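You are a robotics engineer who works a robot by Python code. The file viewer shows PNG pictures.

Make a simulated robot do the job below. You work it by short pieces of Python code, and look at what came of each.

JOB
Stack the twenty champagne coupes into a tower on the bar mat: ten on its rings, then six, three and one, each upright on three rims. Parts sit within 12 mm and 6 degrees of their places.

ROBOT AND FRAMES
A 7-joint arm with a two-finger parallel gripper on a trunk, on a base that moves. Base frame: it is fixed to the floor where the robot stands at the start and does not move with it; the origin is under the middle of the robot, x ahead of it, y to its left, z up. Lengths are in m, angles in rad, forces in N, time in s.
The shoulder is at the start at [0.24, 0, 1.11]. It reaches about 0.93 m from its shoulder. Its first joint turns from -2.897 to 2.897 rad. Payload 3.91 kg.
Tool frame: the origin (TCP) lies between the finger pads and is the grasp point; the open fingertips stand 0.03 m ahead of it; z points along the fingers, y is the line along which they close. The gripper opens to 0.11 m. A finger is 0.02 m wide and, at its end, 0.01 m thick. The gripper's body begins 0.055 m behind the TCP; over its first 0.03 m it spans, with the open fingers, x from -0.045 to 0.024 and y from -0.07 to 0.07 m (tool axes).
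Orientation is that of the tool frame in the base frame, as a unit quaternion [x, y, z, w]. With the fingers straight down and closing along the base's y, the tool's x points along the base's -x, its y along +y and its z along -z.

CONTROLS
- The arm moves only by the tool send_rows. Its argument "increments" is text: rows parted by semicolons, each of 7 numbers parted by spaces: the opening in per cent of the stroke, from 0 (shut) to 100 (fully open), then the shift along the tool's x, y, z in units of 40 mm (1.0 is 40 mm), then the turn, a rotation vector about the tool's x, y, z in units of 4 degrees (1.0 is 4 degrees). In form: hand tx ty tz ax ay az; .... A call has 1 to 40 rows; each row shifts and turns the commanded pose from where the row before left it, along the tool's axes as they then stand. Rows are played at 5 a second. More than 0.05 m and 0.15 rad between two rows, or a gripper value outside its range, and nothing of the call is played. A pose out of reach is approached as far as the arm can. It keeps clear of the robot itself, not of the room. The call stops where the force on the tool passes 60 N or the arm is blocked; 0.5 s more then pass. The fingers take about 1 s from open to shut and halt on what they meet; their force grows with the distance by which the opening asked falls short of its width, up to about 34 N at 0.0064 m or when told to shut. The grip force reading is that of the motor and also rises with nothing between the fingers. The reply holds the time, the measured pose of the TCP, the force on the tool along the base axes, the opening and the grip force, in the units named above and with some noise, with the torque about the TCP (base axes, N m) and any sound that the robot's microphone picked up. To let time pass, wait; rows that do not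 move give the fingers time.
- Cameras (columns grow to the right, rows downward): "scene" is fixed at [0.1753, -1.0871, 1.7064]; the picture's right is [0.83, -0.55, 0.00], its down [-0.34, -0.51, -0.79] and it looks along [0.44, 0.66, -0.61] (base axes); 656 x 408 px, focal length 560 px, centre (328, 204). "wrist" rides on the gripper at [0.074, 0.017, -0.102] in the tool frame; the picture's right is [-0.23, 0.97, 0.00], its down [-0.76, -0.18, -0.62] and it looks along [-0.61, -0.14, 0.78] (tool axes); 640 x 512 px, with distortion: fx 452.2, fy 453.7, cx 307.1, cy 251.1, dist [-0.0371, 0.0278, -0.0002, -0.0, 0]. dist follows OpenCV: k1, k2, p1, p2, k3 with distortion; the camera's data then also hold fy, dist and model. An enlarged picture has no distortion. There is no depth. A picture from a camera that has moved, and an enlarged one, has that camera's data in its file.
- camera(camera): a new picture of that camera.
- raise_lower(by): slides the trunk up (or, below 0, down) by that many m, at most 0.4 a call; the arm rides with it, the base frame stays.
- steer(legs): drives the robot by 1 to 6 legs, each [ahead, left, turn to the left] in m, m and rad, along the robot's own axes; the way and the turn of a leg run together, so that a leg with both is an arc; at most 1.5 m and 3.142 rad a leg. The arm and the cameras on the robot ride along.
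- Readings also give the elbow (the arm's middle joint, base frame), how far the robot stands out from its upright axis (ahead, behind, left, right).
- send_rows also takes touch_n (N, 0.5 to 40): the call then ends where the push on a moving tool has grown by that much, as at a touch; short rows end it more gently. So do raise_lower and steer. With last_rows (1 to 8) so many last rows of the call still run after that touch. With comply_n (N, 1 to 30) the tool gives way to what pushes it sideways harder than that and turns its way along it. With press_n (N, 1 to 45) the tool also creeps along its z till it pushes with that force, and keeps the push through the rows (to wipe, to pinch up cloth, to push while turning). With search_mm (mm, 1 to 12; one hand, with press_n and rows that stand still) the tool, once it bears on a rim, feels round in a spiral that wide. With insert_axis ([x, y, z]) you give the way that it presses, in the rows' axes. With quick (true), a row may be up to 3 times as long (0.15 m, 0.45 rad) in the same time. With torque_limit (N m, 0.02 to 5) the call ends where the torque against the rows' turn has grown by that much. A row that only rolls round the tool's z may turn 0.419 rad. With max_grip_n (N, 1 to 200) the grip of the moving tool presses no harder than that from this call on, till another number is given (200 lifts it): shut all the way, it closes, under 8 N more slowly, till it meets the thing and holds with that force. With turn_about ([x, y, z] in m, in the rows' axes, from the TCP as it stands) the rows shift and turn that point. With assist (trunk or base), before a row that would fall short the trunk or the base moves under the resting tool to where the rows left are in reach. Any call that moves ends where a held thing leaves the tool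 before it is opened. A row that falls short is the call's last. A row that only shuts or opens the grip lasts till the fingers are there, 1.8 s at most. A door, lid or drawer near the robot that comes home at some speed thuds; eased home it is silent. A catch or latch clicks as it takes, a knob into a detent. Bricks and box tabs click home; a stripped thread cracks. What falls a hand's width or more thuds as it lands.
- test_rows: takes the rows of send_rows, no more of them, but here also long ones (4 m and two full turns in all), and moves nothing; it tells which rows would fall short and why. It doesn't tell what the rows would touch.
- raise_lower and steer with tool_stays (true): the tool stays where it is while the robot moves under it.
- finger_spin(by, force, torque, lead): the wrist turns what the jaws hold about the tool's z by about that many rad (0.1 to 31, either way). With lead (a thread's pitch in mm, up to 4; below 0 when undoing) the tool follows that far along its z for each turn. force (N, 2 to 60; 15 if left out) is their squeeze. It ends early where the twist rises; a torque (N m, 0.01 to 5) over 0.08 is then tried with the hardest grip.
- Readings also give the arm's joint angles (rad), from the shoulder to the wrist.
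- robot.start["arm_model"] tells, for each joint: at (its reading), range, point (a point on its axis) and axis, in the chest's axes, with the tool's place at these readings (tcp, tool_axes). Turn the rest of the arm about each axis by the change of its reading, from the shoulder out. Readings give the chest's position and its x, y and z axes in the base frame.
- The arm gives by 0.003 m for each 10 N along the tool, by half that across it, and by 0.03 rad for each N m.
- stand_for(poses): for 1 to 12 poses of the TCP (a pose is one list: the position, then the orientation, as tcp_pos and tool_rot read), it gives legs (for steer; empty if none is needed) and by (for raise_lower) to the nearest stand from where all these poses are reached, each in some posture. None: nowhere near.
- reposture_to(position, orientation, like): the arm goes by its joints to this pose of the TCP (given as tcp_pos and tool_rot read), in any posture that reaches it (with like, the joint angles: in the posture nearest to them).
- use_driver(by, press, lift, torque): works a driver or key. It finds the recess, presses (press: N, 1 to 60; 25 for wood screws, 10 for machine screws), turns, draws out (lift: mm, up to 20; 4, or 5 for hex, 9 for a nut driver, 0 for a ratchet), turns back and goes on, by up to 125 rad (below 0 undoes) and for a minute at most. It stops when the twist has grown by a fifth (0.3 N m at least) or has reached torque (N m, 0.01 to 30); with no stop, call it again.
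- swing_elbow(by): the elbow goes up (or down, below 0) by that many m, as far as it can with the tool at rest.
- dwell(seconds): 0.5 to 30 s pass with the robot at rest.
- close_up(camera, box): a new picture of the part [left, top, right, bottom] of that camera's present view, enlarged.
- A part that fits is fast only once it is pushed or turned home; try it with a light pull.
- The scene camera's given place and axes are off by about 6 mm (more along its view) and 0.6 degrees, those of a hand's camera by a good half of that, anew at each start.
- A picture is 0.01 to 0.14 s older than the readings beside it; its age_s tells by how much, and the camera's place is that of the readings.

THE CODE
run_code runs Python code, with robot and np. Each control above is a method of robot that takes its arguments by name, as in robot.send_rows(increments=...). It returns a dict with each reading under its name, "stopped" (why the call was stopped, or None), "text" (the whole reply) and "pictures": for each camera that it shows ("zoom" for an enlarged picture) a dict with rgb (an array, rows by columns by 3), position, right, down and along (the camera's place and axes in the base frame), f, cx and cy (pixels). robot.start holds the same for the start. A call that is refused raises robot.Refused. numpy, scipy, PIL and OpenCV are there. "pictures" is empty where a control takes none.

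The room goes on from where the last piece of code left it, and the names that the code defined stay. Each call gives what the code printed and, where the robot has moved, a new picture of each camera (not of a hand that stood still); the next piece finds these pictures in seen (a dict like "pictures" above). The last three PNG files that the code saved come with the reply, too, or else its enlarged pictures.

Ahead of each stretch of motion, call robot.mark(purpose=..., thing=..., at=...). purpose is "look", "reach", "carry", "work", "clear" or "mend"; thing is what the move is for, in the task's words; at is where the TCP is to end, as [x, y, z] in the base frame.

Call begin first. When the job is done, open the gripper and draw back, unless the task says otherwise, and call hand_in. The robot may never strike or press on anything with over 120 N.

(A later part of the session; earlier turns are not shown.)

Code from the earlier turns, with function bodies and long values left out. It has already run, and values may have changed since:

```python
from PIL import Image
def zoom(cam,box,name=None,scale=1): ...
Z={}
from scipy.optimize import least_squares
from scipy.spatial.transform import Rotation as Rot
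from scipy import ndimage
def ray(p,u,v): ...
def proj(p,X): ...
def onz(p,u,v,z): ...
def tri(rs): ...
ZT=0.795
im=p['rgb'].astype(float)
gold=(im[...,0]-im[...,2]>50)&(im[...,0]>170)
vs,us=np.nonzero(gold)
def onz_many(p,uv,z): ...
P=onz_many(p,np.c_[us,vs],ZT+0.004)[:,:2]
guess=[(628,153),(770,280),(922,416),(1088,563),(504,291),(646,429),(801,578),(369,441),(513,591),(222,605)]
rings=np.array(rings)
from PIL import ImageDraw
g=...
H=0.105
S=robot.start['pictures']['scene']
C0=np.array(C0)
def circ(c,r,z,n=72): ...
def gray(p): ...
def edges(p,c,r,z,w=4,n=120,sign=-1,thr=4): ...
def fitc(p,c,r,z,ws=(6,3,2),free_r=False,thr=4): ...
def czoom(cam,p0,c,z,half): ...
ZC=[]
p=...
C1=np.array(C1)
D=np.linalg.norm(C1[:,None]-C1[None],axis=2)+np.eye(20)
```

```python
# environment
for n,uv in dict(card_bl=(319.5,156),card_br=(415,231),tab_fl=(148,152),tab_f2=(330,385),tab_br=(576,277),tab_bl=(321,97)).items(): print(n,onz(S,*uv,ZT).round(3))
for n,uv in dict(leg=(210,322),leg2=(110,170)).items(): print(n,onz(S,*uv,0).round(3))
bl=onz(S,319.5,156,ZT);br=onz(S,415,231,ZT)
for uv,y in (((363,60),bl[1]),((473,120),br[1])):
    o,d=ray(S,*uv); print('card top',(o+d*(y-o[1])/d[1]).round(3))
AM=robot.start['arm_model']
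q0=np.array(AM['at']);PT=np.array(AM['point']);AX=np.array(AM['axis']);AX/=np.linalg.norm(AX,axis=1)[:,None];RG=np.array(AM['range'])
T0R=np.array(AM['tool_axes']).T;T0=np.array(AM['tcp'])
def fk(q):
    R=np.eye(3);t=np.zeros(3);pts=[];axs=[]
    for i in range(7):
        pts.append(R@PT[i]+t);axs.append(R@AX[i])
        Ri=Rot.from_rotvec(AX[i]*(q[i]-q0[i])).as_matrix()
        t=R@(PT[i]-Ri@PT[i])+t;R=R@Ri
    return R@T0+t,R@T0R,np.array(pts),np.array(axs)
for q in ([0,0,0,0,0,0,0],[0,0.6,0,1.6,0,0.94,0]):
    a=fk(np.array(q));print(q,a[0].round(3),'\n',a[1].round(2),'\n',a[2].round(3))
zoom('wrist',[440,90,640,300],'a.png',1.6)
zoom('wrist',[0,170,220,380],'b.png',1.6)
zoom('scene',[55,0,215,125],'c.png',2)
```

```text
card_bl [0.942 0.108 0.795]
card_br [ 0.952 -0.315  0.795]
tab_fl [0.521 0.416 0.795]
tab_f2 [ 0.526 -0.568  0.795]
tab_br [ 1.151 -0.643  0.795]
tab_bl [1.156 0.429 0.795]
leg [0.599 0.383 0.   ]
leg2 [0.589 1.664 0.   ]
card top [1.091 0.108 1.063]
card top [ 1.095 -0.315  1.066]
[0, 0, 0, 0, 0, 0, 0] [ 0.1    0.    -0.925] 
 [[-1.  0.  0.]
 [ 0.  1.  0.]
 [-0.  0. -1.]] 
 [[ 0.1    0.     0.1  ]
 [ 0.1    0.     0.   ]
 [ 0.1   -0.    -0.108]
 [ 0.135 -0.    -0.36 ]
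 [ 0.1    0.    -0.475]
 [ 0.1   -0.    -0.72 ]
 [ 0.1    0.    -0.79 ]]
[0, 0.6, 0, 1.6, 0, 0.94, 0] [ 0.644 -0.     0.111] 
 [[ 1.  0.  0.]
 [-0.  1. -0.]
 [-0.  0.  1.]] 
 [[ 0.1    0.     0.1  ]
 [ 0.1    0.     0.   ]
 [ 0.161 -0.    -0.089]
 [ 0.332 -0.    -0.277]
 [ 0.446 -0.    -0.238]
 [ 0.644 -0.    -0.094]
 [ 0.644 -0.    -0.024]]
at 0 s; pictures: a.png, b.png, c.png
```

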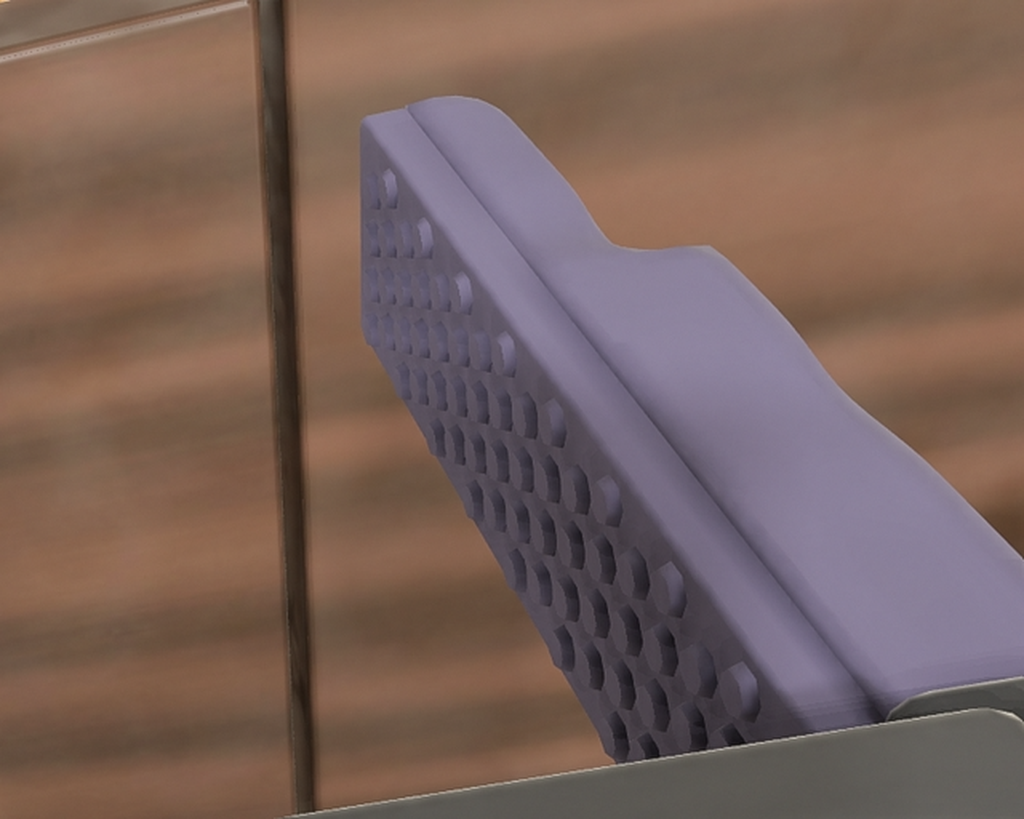

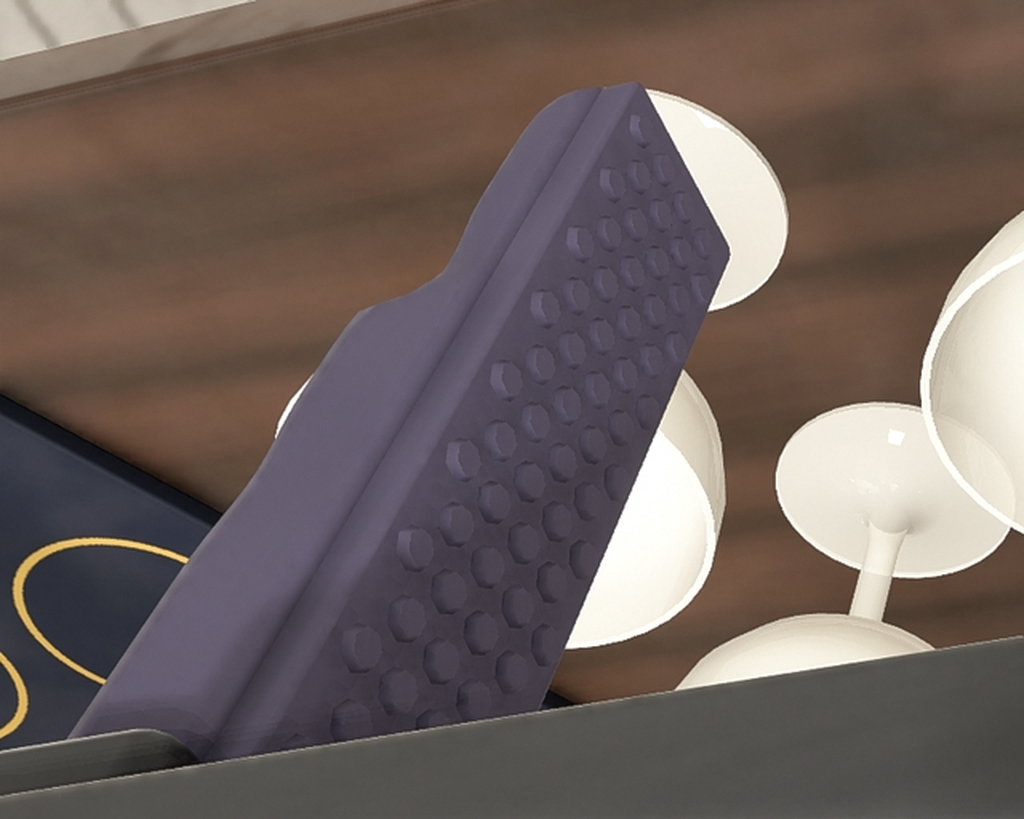

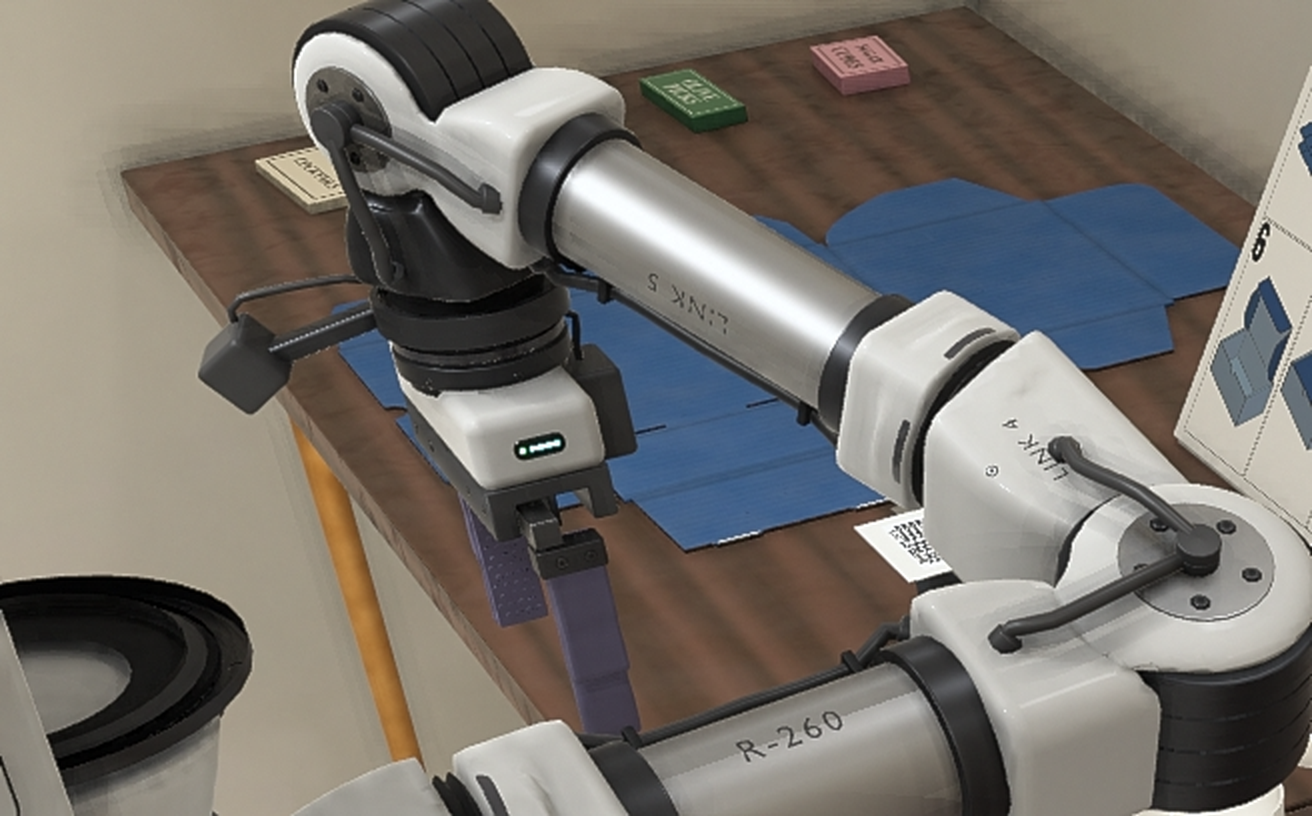

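```python
def Rtool(psi,th):
    psi=np.radians(psi);th=np.radians(th)
    h=np.array([np.cos(psi),np.sin(psi),0]);up=np.array([0,0,1.])
    z=h*np.sin(th)-up*np.cos(th);x=h*np.cos(th)+up*np.sin(th)
    return np.c_[x,np.cross(z,x),z]
def ik(p,R,chest,qi,ez=None,wq=0.02):
    def f(q):
        t,Rq,pts,_=fk(q)
        r=[*(t+chest-p)*10,*Rot.from_matrix(Rq@R.T).as_rotvec()*3,*(q-qi)*wq*0.1]
        if ez is not None: r.append((pts[3][2]+chest[2]-ez)*0.3)
        return r
    s=least_squares(f,np.clip(qi,RG[:,0]+1e-3,RG[:,1]-1e-3),bounds=(RG[:,0],RG[:,1]))
    t,Rq,pts,_=fk(s.x)
    return s.x,np.linalg.norm(t+chest-p),pts+chest
chest=np.array([0.14+0.15,-0.06,1.11])
def tcp_for(c,zr,R,dz=0.019,dx=0.0): return np.array([c[0],c[1],zr])-R[:,2]*dz-R[:,0]*dx
qi=np.array([0.5,1.6,-1.5,1.6,-1.5,1.6,1.0])
for i,c in enumerate(C1):
    d=c-chest[:2]-[0.1,0];psi=np.degrees(np.arctan2(d[1],d[0]));r=np.linalg.norm(d)
    th=0 if r<0.67 else 35
    R=Rtool(psi,th);q,e,pts=ik(tcp_for(c,0.9,R),R,chest,qi,1.15)
    print(i,round(r,3),round(psi),th,q.round(2),round(e,4),pts[3].round(2))
for n,c,z,psi,th in [('B0',rings[0],.905,45,0),('B1',rings[1],.905,50,35),('B3',rings[3],.905,50,35),('B3',rings[3],.905,50,0),('M2',rings[6],.905,30,0),('F1',rings[8],.905,30,0),('T',rings[9],.905,0,0),('2',(0.823,-0.11),1.01,-50,35),('2',(0.746,-0.066),1.01,-30,0),('2',(0.67,-0.11),1.01,0,0),('3',(0.72,-0.11),1.115,0,0),('4',(0.772,-0.11),1.22,0,0),('4',(0.772,-0.11),1.22,0,35)]:
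    R=Rtool(psi,th);q,e,pts=ik(tcp_for(c,z,R),R,chest,qi,z+0.22)
    print(n,psi,th,q.round(2),round(e,4),pts[3].round(2))
W=robot.start['pictures']['wrist']
for n,uv in dict(giftcard_br=(254,105),plate=(275,107),plate2=(310,97)).items(): print(n,onz(S,*uv,ZT).round(3))
```

```text
0 0.284 45 0 [ 0.49  1.68 -1.55  2.53 -1.49  1.49  1.26] 0.0 [ 0.72 -0.2   1.15]
1 0.391 58 0 [ 0.08  1.68 -1.59  2.19 -1.49  1.49  1.09] 0.0 [ 0.75 -0.05  1.15]
2 0.381 36 0 [ 0.49  1.68 -1.59  2.23 -1.49  1.49  1.11] 0.0 [ 0.72 -0.2   1.15]
3 0.468 48 0 [ 0.12  1.69 -1.61  1.93 -1.48  1.49  0.96] 0.0 [ 0.75 -0.07  1.15]
4 0.48 26 0 [ 0.49  1.69 -1.62  1.89 -1.48  1.49  0.94] 0.0 [ 0.72 -0.2   1.15]
5 0.559 37 0 [ 0.14  1.69 -1.66  1.57 -1.45  1.49  0.78] 0.0 [ 0.75 -0.08  1.15]
6 0.595 46 0 [-0.11  1.69 -1.68  1.41 -1.43  1.49  0.7 ] 0.0 [0.74 0.01 1.15]
7 0.67 40 35 [ 0.11  1.7  -1.76  1.64 -1.97  0.99  1.02] 0.0 [ 0.75 -0.06  1.15]
8 0.635 24 0 [ 0.18  1.7  -1.72  1.2  -1.4   1.48  0.59] 0.0 [ 0.75 -0.09  1.15]
9 0.796 31 35 [-0.09  1.72 -1.94  0.98 -1.59  0.83  0.63] 0.0 [0.74 0.01 1.15]
10 0.749 22 35 [ 0.22  1.71 -1.83  1.27 -1.8   0.9   0.81] 0.0 [ 0.75 -0.11  1.15]
11 0.556 -67 0 [ 1.97  1.69 -1.65  1.58 -1.45  1.49  0.79] 0.0 [ 0.28 -0.4   1.15]
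12 0.486 -57 0 [ 1.93  1.69 -1.62  1.86 -1.47  1.49  0.93] 0.0 [ 0.3  -0.41  1.15]
13 0.434 -44 0 [ 1.79  1.69 -1.6   2.05 -1.48  1.49  1.02] 0.0 [ 0.35 -0.42  1.15]
14 0.512 -36 0 [ 1.51  1.69 -1.63  1.76 -1.47  1.49  0.88] 0.0 [ 0.45 -0.41  1.15]
15 0.562 -47 0 [ 1.59  1.69 -1.66  1.56 -1.45  1.49  0.77] 0.0 [ 0.42 -0.42  1.15]
16 0.662 -50 0 [ 1.38  1.7  -1.76  1.02 -1.36  1.48  0.5 ] 0.0 [ 0.49 -0.4   1.15]
17 0.637 -32 0 [ 1.15  1.7  -1.72  1.18 -1.4   1.48  0.58] 0.0 [ 0.57 -0.37  1.15]
18 0.754 -25 35 [ 1.03  1.71 -1.84  1.24 -1.78  0.89  0.8 ] 0.0 [ 0.6  -0.35  1.15]
19 0.785 -37 35 [ 1.14  1.71 -1.9   1.06 -1.66  0.84  0.68] 0.0 [ 0.57 -0.37  1.15]
B0 45 0 [ 0.79  1.61 -1.55  1.94 -1.53  1.58  0.36] 0.0 [ 0.67 -0.29  1.12]
B1 50 35 [ 1.36  1.62 -1.66  2.19 -1.55  0.86 -0.06] 0.0 [ 0.5  -0.4   1.12]
B3 50 35 [ 1.6   1.62 -1.66  1.92 -1.18  0.97 -0.69] 0.0 [ 0.42 -0.42  1.12]
B3 50 0 [ 1.3   1.61 -1.55  1.83 -1.53  1.58 -0.34] 0.0 [ 0.52 -0.4   1.12]
M2 30 0 [ 1.42  1.61 -1.54  2.14 -1.52  1.58  0.2 ] 0.0 [ 0.48 -0.41  1.12]
F1 30 0 [ 1.51  1.61 -1.52  2.42 -1.51  1.58  0.38] 0.0 [ 0.45 -0.42  1.12]
T 0 0 [ 1.51  1.6  -1.5   2.57 -1.44  1.6   1.06] 0.0253 [ 0.45 -0.42  1.12]
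2 -50 35 [ 1.05  1.9  -1.46  2.28 -1.78  1.75  2.09] 0.0 [ 0.59 -0.34  1.23]
2 -30 0 [ 1.21  1.89 -1.34  2.24 -1.18  1.54  1.59] 0.0 [ 0.54 -0.37  1.23]
2 0 0 [ 1.5   1.88 -1.23  2.45 -1.12  1.54  1.  ] 0.0 [ 0.45 -0.4   1.23]
3 0 0 [ 1.49  2.16 -1.15  2.15 -0.86  1.55  0.79] 0.0 [ 0.45 -0.35  1.32]
4 0 0 [ 1.26  2.16 -1.08  1.77 -0.86  1.84  0.76] 0.0 [ 0.51 -0.33  1.33]
4 0 35 [ 1.7   2.16 -0.83  2.19 -1.11  1.27  0.83] 0.0 [ 0.38 -0.35  1.33]
giftcard_br [0.93  0.507 0.795]
plate [0.984 0.454 0.795]
plate2 [1.124 0.451 0.795]
at 0 s; pictures: none, as the robot has not moved
```

```python
WP=[]  # wrist pictures with tool poses
def pose_of(r): return np.array(r['tcp_pos'],float),Rot.from_quat(r['tool_rot']).as_matrix()
def brief(r):
    print('stop',r['stopped'],'t',r['t'],'tcp',r['tcp_pos'],'F',r['force'],'w',r['width'],'g',r['grip_force'],'q',r['joint angles'],'elb',r['elbow'],'chest',r['chest position'])
W0=dict(W); WP.append(dict(p=W0,pose=pose_of(robot.start),present=list(range(20))))
robot.mark(purpose="reach",thing="champagne coupe",at=[0.554,0.30,1.045])
r=robot.steer(legs=[[0.10,-0.02,0]])
print(r['text'])
```

```text
t: 1.6
tcp_pos: [0.5522, 0.3015, 1.0463]
tool_rot: [0.0, 1.0, 0.0, 0.0]
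force: [0.1, -0.2, 0.5]
moment: [-0.01, -0.02, 0.0]
width: 0.11
grip_force: 0.1
joint angles: [0.033, 1.538, -1.147, 2.131, -1.363, 1.944, -1.011]
elbow: [0.6986, 0.0013, 1.1131]
trunk travel left (down, up): [-0.625, 0.057]
robot x, y, heading: [0.0968, -0.018, -0.005]
stands out: [0.666, 0.34, 0.39, 0.34]
chest position: [0.2387, -0.02, 1.1101]
chest axes: [[1.0, -0.0001, 0.0005], [0.0001, 1.0, 0.0], [-0.0005, 0.0, 1.0]]
at 2 s; pictures: scene, wrist
```

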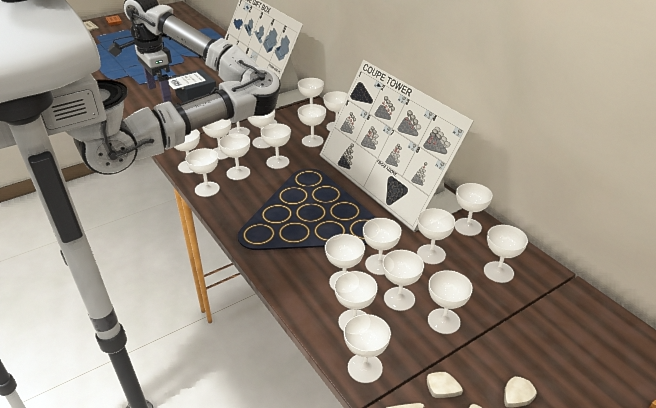

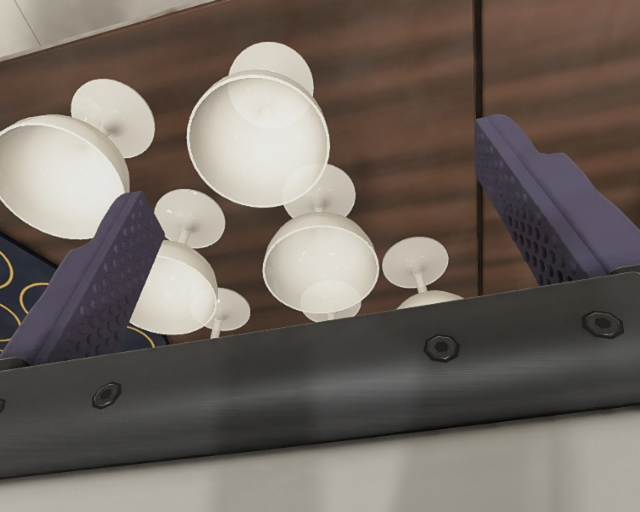

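```python
import time
t0=time.time()
rs=[robot.camera(camera='wrist') for _ in range(6)]
print(time.time()-t0, rs[0].keys(), rs[0]['text'])
for r in rs:
    p=r['pictures']['wrist'];print(p['position'],p['along'],p['right'],r.get('tcp_pos'),r.get('t'))
print(seen['wrist']['position'],seen['wrist']['along'])
```

```text
5.613250255584717 dict_keys(['stopped', 'text', 'taken', 'pictures']) taken
[0.4775 0.3182 1.1472] [ 0.6072 -0.1418 -0.7818] [2.280e-01 9.737e-01 5.000e-04] None None
[0.4775 0.3182 1.1472] [ 0.6072 -0.1418 -0.7818] [2.280e-01 9.737e-01 5.000e-04] None None
[0.4775 0.3182 1.1472] [ 0.6072 -0.1418 -0.7818] [2.280e-01 9.737e-01 5.000e-04] None None
[0.4775 0.3182 1.1472] [ 0.6072 -0.1418 -0.7818] [2.280e-01 9.737e-01 5.000e-04] None None
[0.4775 0.3182 1.1472] [ 0.6072 -0.1418 -0.7818] [2.280e-01 9.737e-01 5.000e-04] None None
[0.4775 0.3182 1.1472] [ 0.6072 -0.1418 -0.7818] [2.280e-01 9.737e-01 5.000e-04] None None
[0.4775 0.3182 1.1472] [ 0.6072 -0.1418 -0.7818]
at 2 s; pictures: none, as the robot has not moved
```

```python
def camR(p):
    R=np.c_[p['right'],p['down'],p['along']];U,_,V=np.linalg.svd(R);return U@V
MR=T0R.T@camR(W0); U,_,V=np.linalg.svd(MR);MR=U@V
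MP=np.array([0.0742,0.0169,-0.1017])
def tool_from(p):
    R=camR(p)@MR.T; return np.array(p['position'])-R@MP,R
PAR=dict(dw=np.zeros(6),ds=np.zeros(6),zt=0.795,H=0.105,Rr=0.0426,Rf=0.0335,tf=0.002,tm=0.004,rr=0.0357,lat=np.array([0.8489,-0.1105,0.002,0.0884]))
POS={i:C1[i].copy() for i in range(20)}   # coupe positions by id (id+100 once placed)
TIER={i:-1 for i in range(20)}
def lattice(lat,pitch=None):
    x,y,a,p=lat; out=[]
    cen=np.array([-p*np.sqrt(3)/2,0]); k=1 if pitch is None else pitch/p
    for row in range(4):
        for j in range(4-row): out.append(cen+k*(np.array([-row*p*np.sqrt(3)/2,((3-row)/2-j)*p])-cen))
    c,s=np.cos(a),np.sin(a)
    return np.array(out)@np.array([[c,s],[-s,c]])+[x,y]
def corr(p,kind,par=None):
    par=par or PAR; d=par['dw'] if kind=='w' else par['ds']
    R=camR(p); R2=R@Rot.from_rotvec(d[3:]).as_matrix()
    q=dict(p); q.update(position=np.array(p['position'])+R@d[:3],right=R2[:,0],down=R2[:,1],along=R2[:,2])
    if 'dist' not in p: q['cx']=p['cx']-0.5;q['cy']=p['cy']-0.5
    return q
def rays(p,uv):
    x=(uv[:,0]-p['cx'])/p['f']; y=(uv[:,1]-p['cy'])/p.get('fy',p['f'])
    if 'dist' in p:
        k1,k2=p['dist'][:2]; x0,y0=x,y
        for _ in range(6):
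            r2=x*x+y*y; s=1+k1*r2+k2*r2*r2; x=x0/s; y=y0/s
    return np.array(p['along'])[None]+x[:,None]*np.array(p['right'])+y[:,None]*np.array(p['down'])
def onz_many(p,uv,z):
    d=rays(p,np.asarray(uv,float));o=np.array(p['position']);return o+d*((z-o[2])/d[:,2])[:,None]
def base_z(k,par=None):
    par=par or PAR; t=TIER[k]
    return par['zt'] if t<0 else par['zt']+par['tm']+t*par['H']
def ring_pts(p,c,r,z,w=4,n=90):
    X=circ(c,r,z,n); uv=proj(p,X); t=np.roll(uv,-1,0)-np.roll(uv,1,0)
    nn=np.c_[t[:,1],-t[:,0]]; nn/=np.linalg.norm(nn,axis=1)[:,None]
    im=p['rgb'].astype(float);G=im[...,0]-im[...,2];B=im[...,2]
    s=np.arange(-w,w+.01,.25);out=[]
    for q,m in zip(uv,nn):
        pts=q+s[:,None]*m
        if pts.min()<1 or pts[:,0].max()>G.shape[1]-2 or pts[:,1].max()>G.shape[0]-2: continue
        v=ndimage.map_coordinates(G,[pts[:,1],pts[:,0]],order=1)
        if v.max()>50 and v[0]<5 and v[-1]<5:
            ww=np.clip(v-v.max()*.35,0,None);out.append(q+m*(s*ww).sum()/ww.sum())
    return np.array(out).reshape(-1,2)
# first rough alignment from the hand picture
W1=seen['wrist'];WP.append(dict(p=W1,present=list(range(20))))
for p,items in ((W0,{1:(272,272)}),(W1,{1:(258,139),0:(62,181),3:(321,270)})):
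    for k,uv in items.items():
        c=onz(p,*uv,0.9)[:2]
        c,rr,E,e=fitc(p,c,0.0426,0.9,ws=(10,5,2),free_r=True)
        print(k,c.round(4),round(rr,4),len(E),round(e*1e3,2),((c-C1[k])*1e3).round(1))
```

```text
1 [0.5868 0.2622] 0.0423 118 0.12 [ -9.3 -10.6]
1 [0.5864 0.2631] 0.0422 115 0.07 [-9.7 -9.8]
0 [0.5792 0.134 ] 0.0456 52 0.28 [-12.2  -6.1]
3 [0.6909 0.2782] 0.0423 115 0.09 [-10.6 -11. ]
at 2 s; pictures: none, as the robot has not moved
```

```python
OBS=[]  # (picture, kind, type, key, uv, weight)
def add_coupe_obs(p,kind,k,foot=True,c=None,ws=(5,2.5),tag=None,minn=25):
    q=corr(p,kind); z0=base_z(k); c=POS[k] if c is None else c
    cc,_,E,e=fitc(q,c,PAR['Rr'],z0+PAR['H'],ws=ws)
    p['_g']=gray(q); n=0
    if len(E)>=minn and e<0.0004:
        OBS.append(dict(p=p,kind=kind,typ='rim',k=k,uv=E[:,:2],tag=tag)); n=len(E)
    else: return None,n,0
    m=0
    if foot:
        E2=edges(q,cc,PAR['Rf']+0.0004,z0+PAR['tf']/2,w=3.5,thr=35)
        if len(E2)>15:
            res=foot_res(q,E2[:,:2],cc,z0,PAR); E2=E2[abs(res-np.median(res))<0.0015]
            if len(E2)>15: OBS.append(dict(p=p,kind=kind,typ='foot',k=k,uv=E2[:,:2],tag=tag)); m=len(E2)
    return cc,n,m
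def foot_res(q,uv,c,z0,par):
    a=np.linalg.norm(onz_many(q,uv,z0)[:,:2]-c,axis=1);b=np.linalg.norm(onz_many(q,uv,z0+par['tf'])[:,:2]-c,axis=1)
    return np.minimum(a,b)-par['Rf']
def add_ring_obs(p,kind,j,c=None,w=5):
    q=corr(p,kind); c=lattice(PAR['lat'])[j] if c is None else c; z=PAR['zt']+PAR['tm']
    uv=ring_pts(q,c,PAR['rr'],z,w=w)
    if len(uv)<12: return None,0
    P=onz_many(q,uv,z)[:,:2]
    s=least_squares(lambda x:np.r_[np.linalg.norm(P-x,axis=1)-PAR['rr'],(x-c)*0.1],c,loss='cauchy',f_scale=0.0005)
    ok=abs(s.fun[:-2])<0.001
    if ok.sum()<12: return None,0
    OBS.append(dict(p=p,kind=kind,typ='ring',k=j,uv=uv[ok],tag=None)); return s.x,ok.sum()
SC=['zt','H','Rr','Rf','tf','tm','rr']
PRI=dict(zt=(0.795,0.02),H=(0.105,0.005),Rr=(0.0426,0.002),Rf=(0.0335,0.002),tf=(0.002,0.001),tm=(0.004,0.001),rr=(0.0357,0.002))
EXTRA=[]
def obs_res(o,par,pos):
    q=corr(o['p'],o['kind'],par)
    if o['typ']=='ring':
        return np.linalg.norm(onz_many(q,o['uv'],par['zt']+par['tm'])[:,:2]-lattice(par['lat'])[o['k']],axis=1)-par['rr']
    z0=base_z(o['k'],par);c=pos[o['k']]
    if o['typ']=='rim': return np.linalg.norm(onz_many(q,o['uv'],z0+par['H'])[:,:2]-c,axis=1)-par['Rr']
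    return foot_res(q,o['uv'],c,z0,par)
def BA(verbose=True):
    from scipy.sparse import lil_matrix
    keys=sorted(set(o['k'] for o in OBS if o['typ']!='ring'))
    def unpack(x):
        par=dict(dw=x[:6],ds=x[6:12],lat=x[12:16]); par.update({n:x[16+i] for i,n in enumerate(SC)})
        return par,{k:x[23+2*i:25+2*i] for i,k in enumerate(keys)}
    x0=np.r_[PAR['dw'],PAR['ds'],PAR['lat'],[PAR[n] for n in SC],np.concatenate([POS[k] for k in keys])]
    def f(x):
        par,pos=unpack(x);R=[]
        for o in OBS:
            r=obs_res(o,par,pos); s=0.0003 if o['kind']=='w' else 0.0004
            r=np.sign(r)*np.sqrt(np.log1p((r/s)**2))
            R.append(r*np.sqrt(6/max(len(r),40)))
        R+= [par['dw'][:3]/0.003,par['dw'][3:]/0.006,par['ds'][:3]/0.008,par['ds'][3:]/0.01,[(par[n]-PRI[n][0])/PRI[n][1] for n in SC]]
        for e in EXTRA: R.append(np.atleast_1d(e(par,pos)))
        return np.concatenate(R)
    n=len(f(x0));Sp=lil_matrix((n,len(x0)),dtype=int);Sp[:,:23]=1;i=0
    for o in OBS:
        m=len(o['uv'])
        if o['typ']!='ring': j=23+2*keys.index(o['k']);Sp[i:i+m,j:j+2]=1
        i+=m
    from scipy.optimize._numdiff import approx_derivative,group_columns
    Sp=Sp.tocsr();gr=group_columns(Sp)
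    s=least_squares(f,x0,jac=lambda x:approx_derivative(f,x,method='2-point',abs_step=1e-7,sparsity=(Sp,gr)).toarray(),x_scale=0.001,max_nfev=40)
    par,pos=unpack(s.x);PAR.update(par);POS.update(pos)
    sd=np.sqrt(np.diag(np.linalg.pinv(s.jac.T@s.jac)))
    if verbose:
        print('cost',round(s.cost,1),'nobs',len(OBS));print('dw',(par['dw']*1e3).round(1),(sd[:6]*1e3).round(1));print('ds',(par['ds']*1e3).round(1),(sd[6:12]*1e3).round(1))
        print('lat',par['lat'].round(4),(sd[12:16]*1e3).round(1));print({n:(round(par[n],4),round(sd[16+i]*1e3,1)) for i,n in enumerate(SC)})
for i in range(20): add_coupe_obs(ZC[i],'s',i)
for j in range(10): add_ring_obs(Z['mat'],'s',j,c=rings[j],w=7)
off=np.array([-0.010,-0.0102])
for p in (W0,W1):
    for k in (0,1,2,3): print(k,add_coupe_obs(p,'w',k,c=POS[k]+off,ws=(4,2)))
PAR['ds'][:3]=camR(S).T@np.r_[off,0]
for k in POS: POS[k]=POS[k]+off
PAR['lat'][:2]+=off
# fingertip corners of the open hand in the hand camera
pf=[zoom('wrist',[440,90,640,300]),zoom('wrist',[0,170,220,380])]
def finger_check():
    t,R=tool_from(pf[0])
    for p,y,uvs in ((pf[0],0.055,[(363,120),(365,340)]),(pf[1],-0.055,[(637,83),(729,255)])):
        q=corr(p,'w')
        for uv in uvs:
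            o,d=ray(q,uv[0]/1.6-.5,uv[1]/1.6-.5);o=R.T@(o-t);d=R.T@d
            print('tip',(o+d*(y-o[1])/d[1]).round(4),(o+d*(0.03-o[2])/d[2]).round(4))
finger_check()
BA();finger_check()
```

```text
0 (array([0.58218354, 0.13007871]), 49, 50)
1 (array([0.5867136 , 0.26219598]), 116, 90)
2 (None, 0, 0)
3 (None, 0, 0)
0 (array([0.5812797 , 0.13067086]), 51, 62)
1 (array([0.58607633, 0.26331031]), 102, 59)
2 (array([0.6877889 , 0.15391818]), 70, 81)
3 (array([0.69088625, 0.27820374]), 115, 49)
tip [0.0092 0.055  0.0316] [0.0099 0.0545 0.03  ]
tip [-0.0107  0.055   0.031 ] [-0.0101  0.0547  0.03  ]
tip [ 0.0105 -0.055   0.029 ] [ 0.0101 -0.0555  0.03  ]
tip [-0.0084 -0.055   0.029 ] [-0.009  -0.0555  0.03  ]
cost 25.0 nobs 60
dw [-0.4 -0.4 -1.5  1.8 -0.1 -7.4] [2.8 2.8 2.8 1.1 1.2 1.2]
ds [  8.5   1.4   9.   -1.7 -11.3  -2.4] [3.6 3.  3.5 0.6 1.6 1.1]
lat [ 0.8368 -0.1141  0.0116  0.0873] [3.  3.1 1.9 0.2]
{'zt': (np.float64(0.797), np.float64(2.9)), 'H': (np.float64(0.105), np.float64(0.2)), 'Rr': (np.float64(0.042), np.float64(0.1)), 'Rf': (np.float64(0.033), np.float64(0.1)), 'tf': (np.float64(0.002), np.float64(0.2)), 'tm': (np.float64(0.004), np.float64(1.0)), 'rr': (np.float64(0.0352), np.float64(0.1))}
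tip [0.0107 0.055  0.0319] [0.0116 0.0545 0.03  ]
tip [-0.0091  0.055   0.031 ] [-0.0085  0.0547  0.03  ]
tip [ 0.0121 -0.055   0.0275] [ 0.0109 -0.0564  0.03  ]
tip [-0.007  -0.055   0.0278] [-0.0084 -0.0562  0.03  ]
at 2 s; pictures: 046_zoom.png, 047_zoom.png
```

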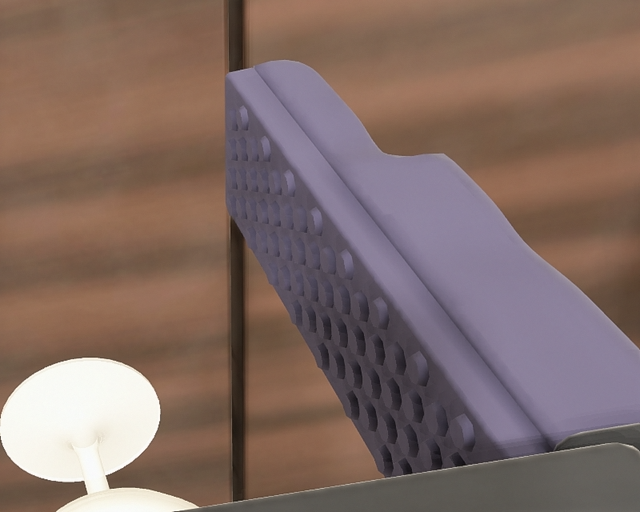

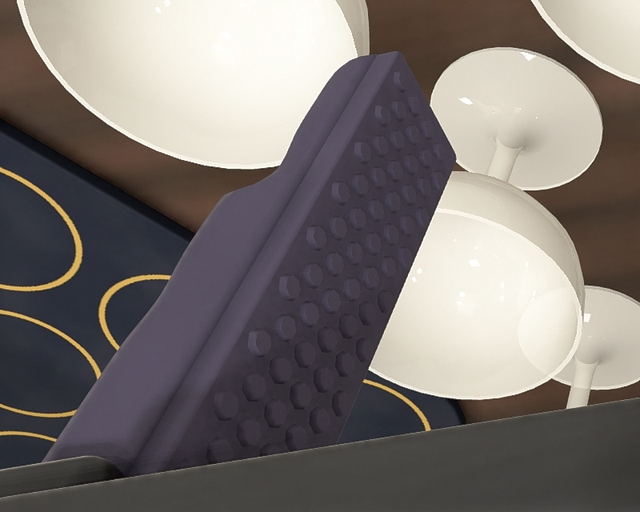

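```python
def finger_con(par,pos):
    t,R=tool_from(pf[0]);out=[]
    for p,y,uvs in ((pf[0],0.055,[(363,120),(365,340)]),(pf[1],-0.055,[(637,83),(729,255)])):
        q=corr(p,'w',par)
        for uv,x in zip(uvs,(0.0096,-0.0096)):
            o,d=ray(q,uv[0]/1.6-.5,uv[1]/1.6-.5);o=R.T@(o-t);d=R.T@d
            out+=list(((o+d*(0.03-o[2])/d[2])[:2]-[x,y])/0.0006)
    return np.array(out)
EXTRA.append(finger_con);BA();finger_check()
t_,R_=tool_from(seen['wrist'])
CMD=dict(p=t_.copy(),R=R_.copy(),psi=180.,th=0.,hand=100.)
def rounded(pts,rad):
    pts=[np.array(p,float) for p in pts];out=[pts[0]]
    for i in range(1,len(pts)-1):
        a,b,c=pts[i-1],pts[i],pts[i+1];la=np.linalg.norm(b-a);lc=np.linalg.norm(c-b)
        ra,rc=rad[i-1] if hasattr(rad[i-1],'__len__') else (rad[i-1],rad[i-1])
        ra=min(ra,np.linalg.norm(b-out[-1]));rc=min(rc,lc*(0.5 if i<len(pts)-2 else 1))
        p0=b+(a-b)*ra/la;p1=b+(c-b)*rc/lc
        out+=[p0*(1-t)**2+2*t*(1-t)*b+t*t*p1 for t in np.linspace(0,1,30)]
    out.append(pts[-1]);out=np.array(out)
    s=np.r_[0,np.cumsum(np.linalg.norm(np.diff(out,axis=0),axis=1))]
    ss=np.linspace(0,s[-1],400)
    return np.c_[[np.interp(ss,s,out[:,k]) for k in range(3)]].T,ss
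def smooth(u): u=np.clip(u,0,1);return u*u*(3-2*u)
def plan(pts,rad,psi,th,hand=None,s0=0.,s1=0.,h0=None,v=0.04,w=0.125,acc=0.011,v0=0.004,v1=0.003):
    """path from the commanded pose through pts; turn between s0 from the start and s1 before the end"""
    P,ss=rounded([CMD['p']]+list(pts),rad);L=ss[-1]
    u=np.clip((ss-s0)/max(L-s0-s1,1e-6),0,1);u=0.5*u+0.5*smooth(u)
    PS=CMD['psi']+(psi-CMD['psi'])*u;TH=CMD['th']+(th-CMD['th'])*u
    hand=CMD['hand'] if hand is None else hand;h0=s0 if h0 is None else h0
    HD=np.where(ss>h0,hand,CMD['hand'])
    ds=ss[1];da=np.radians(np.hypot(np.gradient(PS),np.gradient(TH)))/ds
    T=np.gradient(P,axis=0)/ds;kap=np.linalg.norm(np.gradient(T,axis=0),axis=1)/ds
    vm=np.minimum(np.minimum(v,w/np.maximum(da,1e-9)),np.sqrt(1.5*acc/np.maximum(kap,1e-9)))
    vm[0]=min(vm[0],v0);vm[-1]=min(vm[-1],v1)
    for i in range(1,len(vm)): vm[i]=min(vm[i],np.sqrt(vm[i-1]**2+2*acc*ds))
    for i in range(len(vm)-2,-1,-1): vm[i]=min(vm[i],np.sqrt(vm[i+1]**2+2*acc*0.6*ds))
    tt=np.r_[0,np.cumsum(ds/((vm[1:]+vm[:-1])/2))];n=int(np.ceil(tt[-1]))
    out=[]
    for t in np.linspace(0,tt[-1],n+1)[1:]:
        f=lambda a:np.interp(t,tt,a)
        out.append(dict(p=np.array([f(P[:,k]) for k in range(3)]),psi=f(PS),th=f(TH),hand=float(HD[min(np.searchsorted(tt,t),len(HD)-1)])))
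    return out
def rows_of(path):
    p,R=CMD['p'],CMD['R'];rows=[]
    for w in path:
        R2=Rtool(w['psi'],w['th']);d=R.T@(w['p']-p)/0.04;a=Rot.from_matrix(R.T@R2).as_rotvec()/np.radians(4)
        if np.abs(a).max()<1e-5:a=a*0
        rows.append(' '.join(['%.2f'%w['hand']]+['%.5f'%(x+0.) for x in (*d,*a)]));p,R=w['p'],R2
    return '; '.join(rows)
LAST={}
def run(path,quiet=False,**kw):
    assert len(path)<=40,len(path)
    r=robot.send_rows(increments=rows_of(path),**kw)
    w=path[-1];CMD.update(p=w['p'].copy(),R=Rtool(w['psi'],w['th']),psi=w['psi'],th=w['th'],hand=w['hand'])
    LAST['r']=r
    if 'wrist' in r['pictures']: pw=r['pictures']['wrist']
    else: pw=robot.camera(camera='wrist')['pictures']['wrist']
    LAST['w']=pw;t,R=tool_from(pw);LAST['t']=t;LAST['R']=R
    if not quiet or r['stopped']:
        brief(r);print('   err mm',((t-CMD['p'])*1e3).round(1),'mrad',(Rot.from_matrix(R@CMD['R'].T).as_rotvec()*1e3).round(1))
    if r['stopped']: print(r['text']);raise RuntimeError('stopped')
    return r
R=Rtool(45,0);goal=tcp_for(POS[3],PAR['zt']+PAR['H'],R)+[0,0,0.06]
path=plan([np.r_[goal[:2],goal[2]+0.04],goal],[(0.1,0.04)],45,0,hand=92,s1=0.01)
print(len(path),goal);print(robot.test_rows(increments=rows_of(path))['text'])
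```

```text
cost 25.9 nobs 60
dw [ 0.8  0.3  0.3  1.9 -0.2 -7.2] [0.4 0.3 0.8 1.1 1.2 1.1]
ds [  9.3   1.4  10.5  -1.7 -11.   -2.2] [2.7 1.3 2.4 0.6 1.5 1.1]
lat [ 0.8386 -0.1136  0.0113  0.0874] [1.2 1.4 1.9 0.2]
{'zt': (np.float64(0.796), np.float64(0.9)), 'H': (np.float64(0.105), np.float64(0.2)), 'Rr': (np.float64(0.042), np.float64(0.1)), 'Rf': (np.float64(0.033), np.float64(0.1)), 'tf': (np.float64(0.002), np.float64(0.2)), 'tm': (np.float64(0.004), np.float64(1.0)), 'rr': (np.float64(0.0352), np.float64(0.1))}
tip [0.0099 0.055  0.0304] [0.0101 0.0549 0.03  ]
tip [-0.0095  0.055   0.0295] [-0.0098  0.0551  0.03  ]
tip [ 0.0095 -0.055   0.0298] [ 0.0094 -0.0551  0.03  ]
tip [-0.0097 -0.055   0.0301] [-0.0097 -0.055   0.03  ]
21 [0.68977502 0.279225   0.97997618]
every row is in reach
at 2 s; pictures: scene, wrist
```

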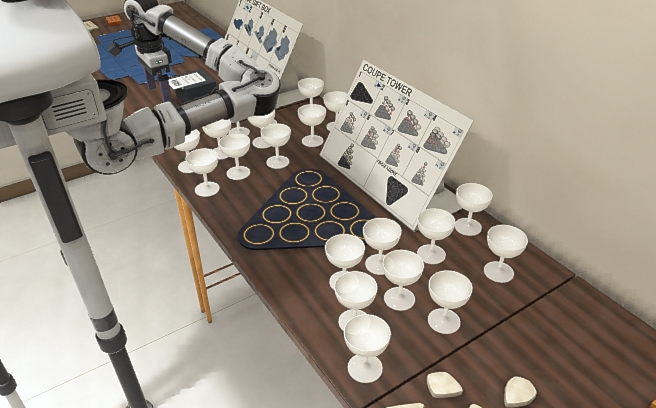

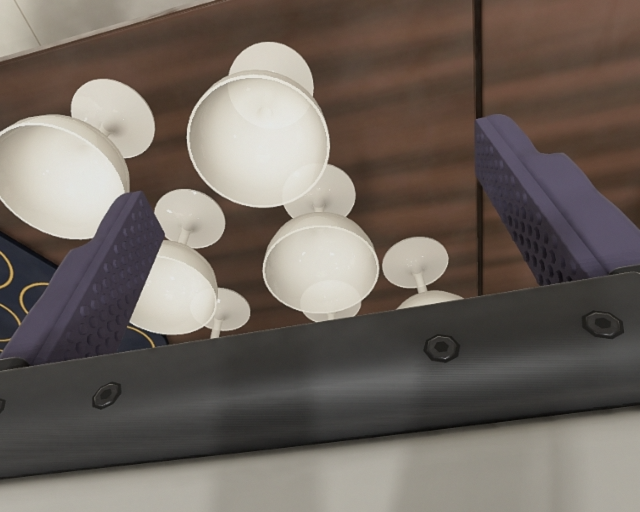

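```python
robot.mark(purpose="reach",thing="champagne coupe",at=[float(x) for x in goal])
r=run(path,max_grip_n=10)
```

```text
stop None t 6.3 tcp [0.6917, 0.2785, 0.9802] F [-0.1, 0.3, -0.3] w 0.1009 g 0.0 q [0.283, 1.866, -1.581, 1.93, -1.292, 1.457, 0.845] elb [0.6795, -0.0787, 1.2169] chest [0.2391, -0.0205, 1.1123]
   err mm [ 0.  -0.2 -0.1] mrad [-0.4  4.9  0.7]
at 6 s; pictures: scene, wrist
```

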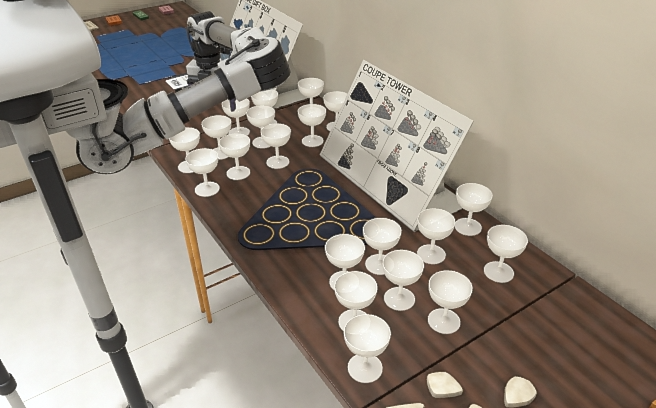

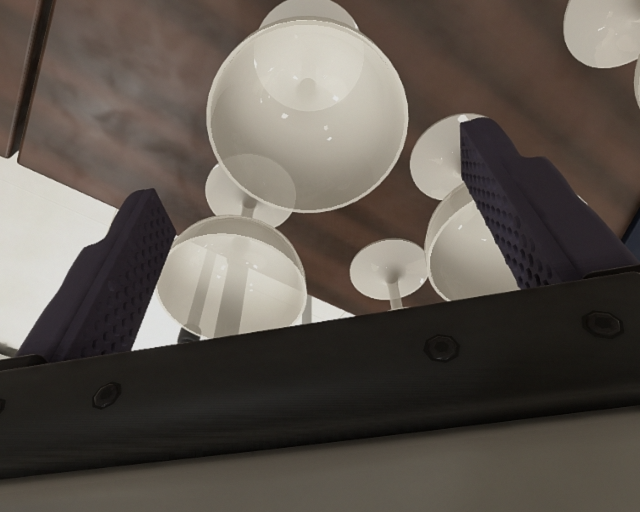

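```python
W2=seen['wrist']
for k in (0,1,2,3,4,5):
    o=add_coupe_obs(W2,'w',k,ws=(6,2.5)); print(k,o, None if o[0] is None else ((o[0]-POS[k])*1e3).round(1))
BA();finger_check();print(POS[3])
def overlay(p,kind,name,keys,scale=2,ringids=(),extra=()):
    q=corr(p,kind);im=Image.fromarray(p['rgb']).resize((p['rgb'].shape[1]*scale,p['rgb'].shape[0]*scale),Image.LANCZOS);d=ImageDraw.Draw(im)
    def dots(X,col):
        if ((X-q['position'])@q['along']).min()<0.02: return
        for u,v in (proj(q,X)+.5)*scale: d.ellipse([u-1,v-1,u+1,v+1],fill=col)
    for k in keys:
        z0=base_z(k);dots(circ(POS[k],PAR['Rr'],z0+PAR['H'],48),'red');dots(circ(POS[k],PAR['Rf'],z0+0.001,36),'blue')
    for j in ringids: dots(circ(lattice(PAR['lat'])[j],PAR['rr'],PAR['zt']+PAR['tm'],36),'lime')
    for X in extra: dots(X,'magenta')
    im.save(name)
overlay(W2,'w','a.png',range(11))
# bowl profile from the silhouette in the scene camera
p=czoom('scene',S,POS[8],0.85,34);q=corr(p,'s');G=p['rgb'][...,2].astype(float)
prof=[]
o=np.array(q['position']);c=POS[8];dirv=(c-o[:2])/np.linalg.norm(c-o[:2]);side=np.array([-dirv[1],dirv[0]])
Image.fromarray(p['rgb']).resize((1312,816),Image.LANCZOS).save('b.png')
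for dz in (0,0.003,0.006,0.01,0.015,0.02,0.025,0.03,0.035,0.04):
    best=None
    for rr_ in np.arange(0.045,0.005,-0.0001):
        a=np.radians(np.arange(-80,81,4));X=np.array([[*(c+rr_*(-dirv*np.cos(t)+side*np.sin(t))),PAR['zt']+PAR['H']-dz] for t in np.radians(np.r_[np.arange(-100,-15,4),np.arange(15,100,4)])])
        uv=proj(q,X);v=ndimage.map_coordinates(G,[uv[:,1],uv[:,0]],order=1)
        if (v>130).all(): best=rr_;break
    print(dz,best)
```

```text
0 (None, 0, 0) None
1 (array([0.58359449, 0.26213923]), 65, 40) [-2.3 -1.3]
2 (array([0.68611655, 0.15412834]), 41, 59) [-1.9 -1.6]
3 (array([0.68769337, 0.27795711]), 119, 20) [-2.1 -1.3]
4 (None, 0, 0) None
5 (None, 0, 0) None
cost 34.6 nobs 66
dw [ 0.7  0.1 -0.8  0.9 -1.6 -7.6] [0.3 0.3 0.5 0.9 0.9 1. ]
ds [  8.    0.3  12.2  -1.7 -11.2  -2.2] [2.5 1.1 2.2 0.6 1.5 1.1]
lat [ 0.837  -0.1131  0.0114  0.0872] [1.  1.3 1.9 0.2]
{'zt': (np.float64(0.7979), np.float64(0.6)), 'H': (np.float64(0.1047), np.float64(0.2)), 'Rr': (np.float64(0.0419), np.float64(0.1)), 'Rf': (np.float64(0.0329), np.float64(0.1)), 'tf': (np.float64(0.002), np.float64(0.2)), 'tm': (np.float64(0.004), np.float64(1.0)), 'rr': (np.float64(0.0352), np.float64(0.1))}
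tip [0.0105 0.055  0.0301] [0.0105 0.055  0.03  ]
tip [-0.009   0.055   0.0292] [-0.0095  0.0552  0.03  ]
tip [ 0.0105 -0.055   0.0287] [ 0.0098 -0.0557  0.03  ]
tip [-0.0087 -0.055   0.0289] [-0.0094 -0.0556  0.03  ]
[0.68846188 0.27886945]
0 0.041699999999999904
0.003 0.0415999999999999
0.006 0.04119999999999989
0.01 0.04089999999999988
0.015 0.03989999999999985
0.02 0.038199999999999804
0.025 0.03589999999999974
0.03 0.03209999999999963
0.035 0.02649999999999947
0.04 0.018699999999999245
at 6 s; pictures: a.png, b.png
```

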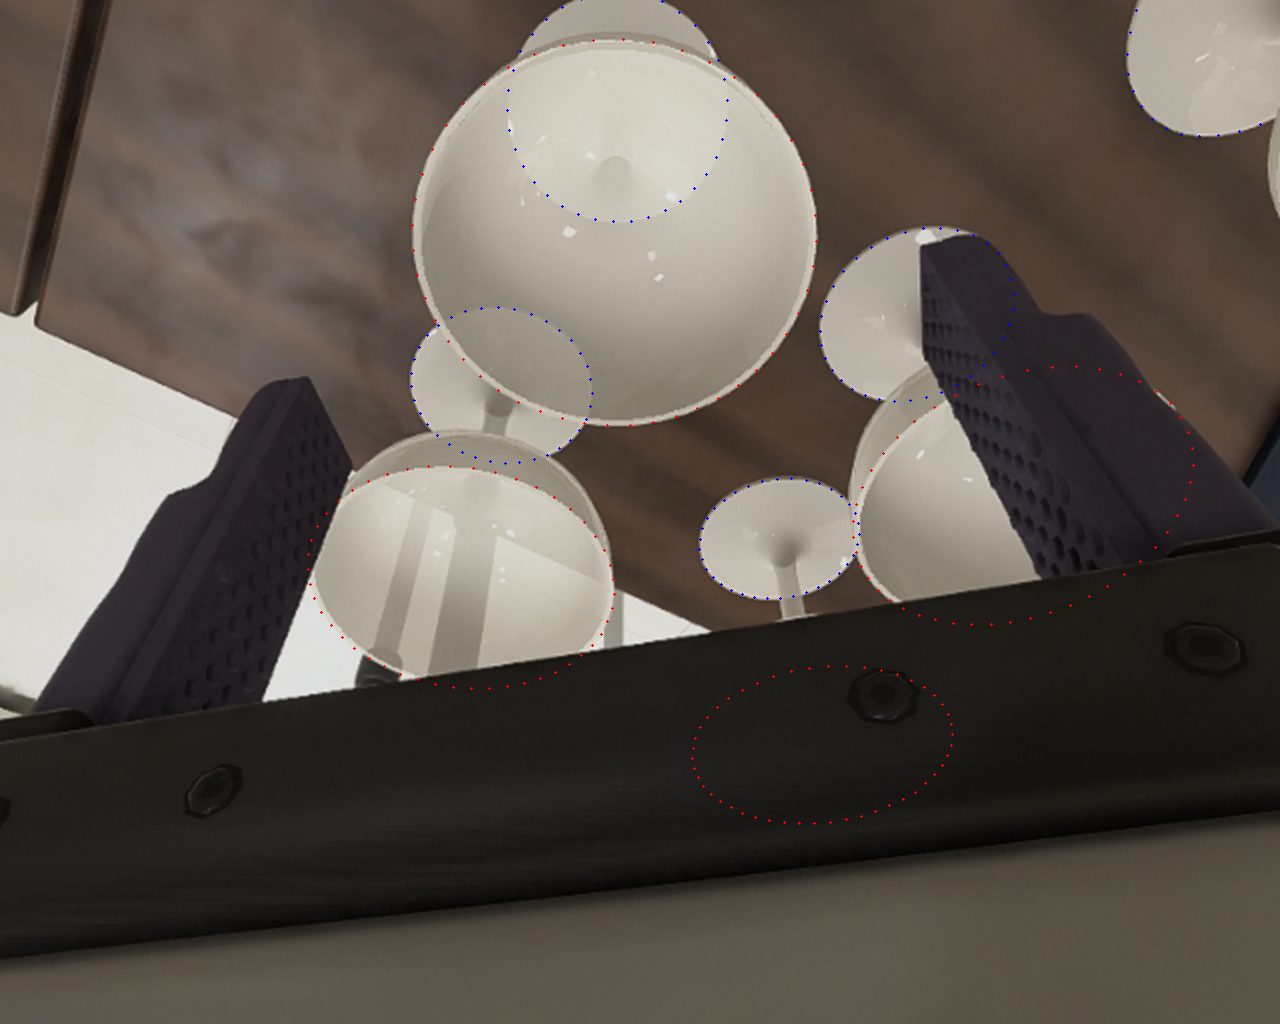

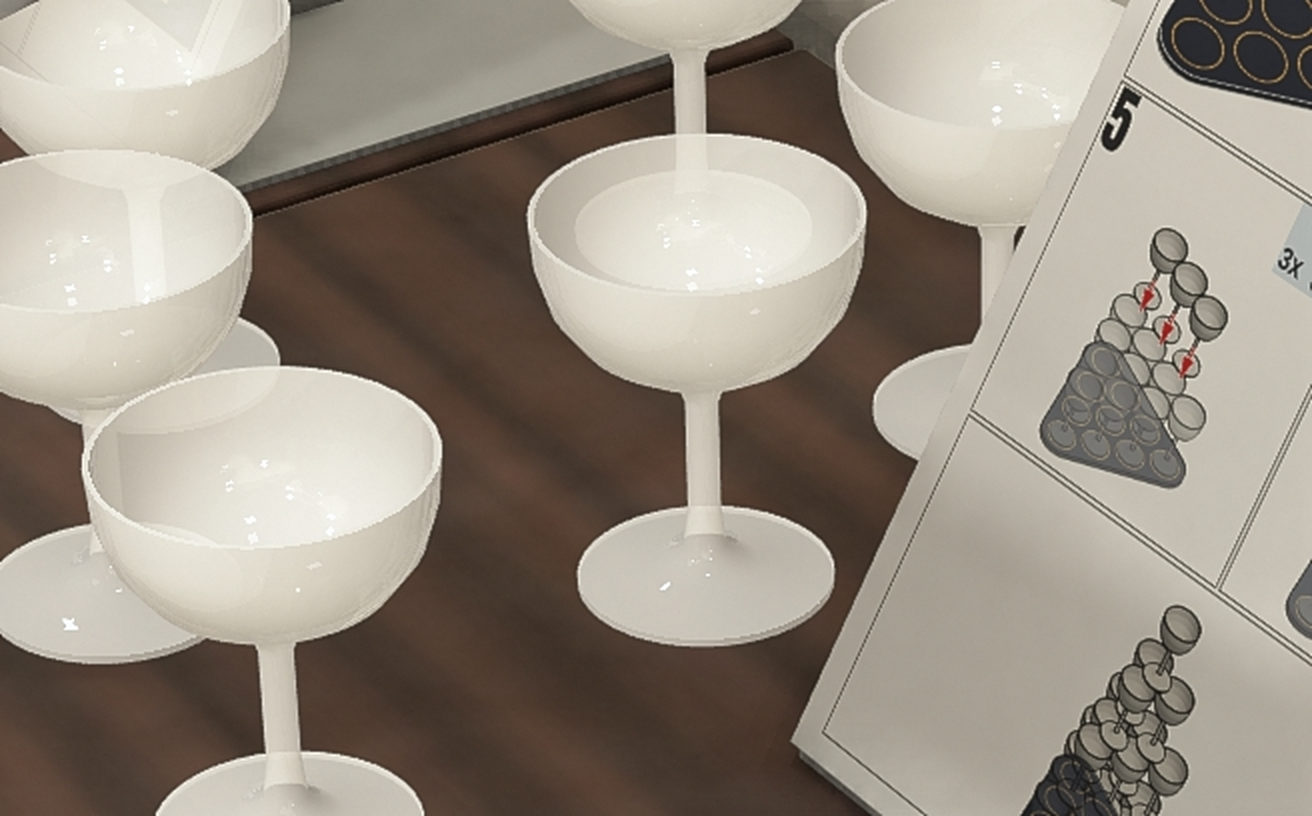

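```python
def hold(hand,n=1): return [dict(p=CMD['p'].copy(),psi=CMD['psi'],th=CMD['th'],hand=hand) for _ in range(n)]
def after(path,hand,n=1): return path+[dict(path[-1],hand=hand) for _ in range(n)]
def ZR(k): return base_z(k)+PAR['H']
g_=tcp_for(POS[3],ZR(3),CMD['R'])
robot.mark(purpose="reach",thing="champagne coupe",at=[float(x) for x in g_])
path=plan([g_+[0,0,0.03],g_],[0.02],45,0,v=0.02,acc=0.008,v1=0.002)
path=after(after(path,92,1),0,2);print(len(path))
r=run(path,max_grip_n=10)
overlay(LAST['w'],'w','a.png',range(11))
```

```text
9
stop None t 9.9 tcp [0.6887, 0.278, 0.9226] F [0.4, 0.1, 0.4] w 0.0813 g 10.4 q [0.265, 1.799, -1.686, 1.955, -1.391, 1.379, 0.871] elb [0.6865, -0.0796, 1.1893] chest [0.2391, -0.0205, 1.1123]
   err mm [ 1.1 -0.8  0.6] mrad [0.8 7.2 0.7]
at 10 s; pictures: scene, wrist, a.png
```

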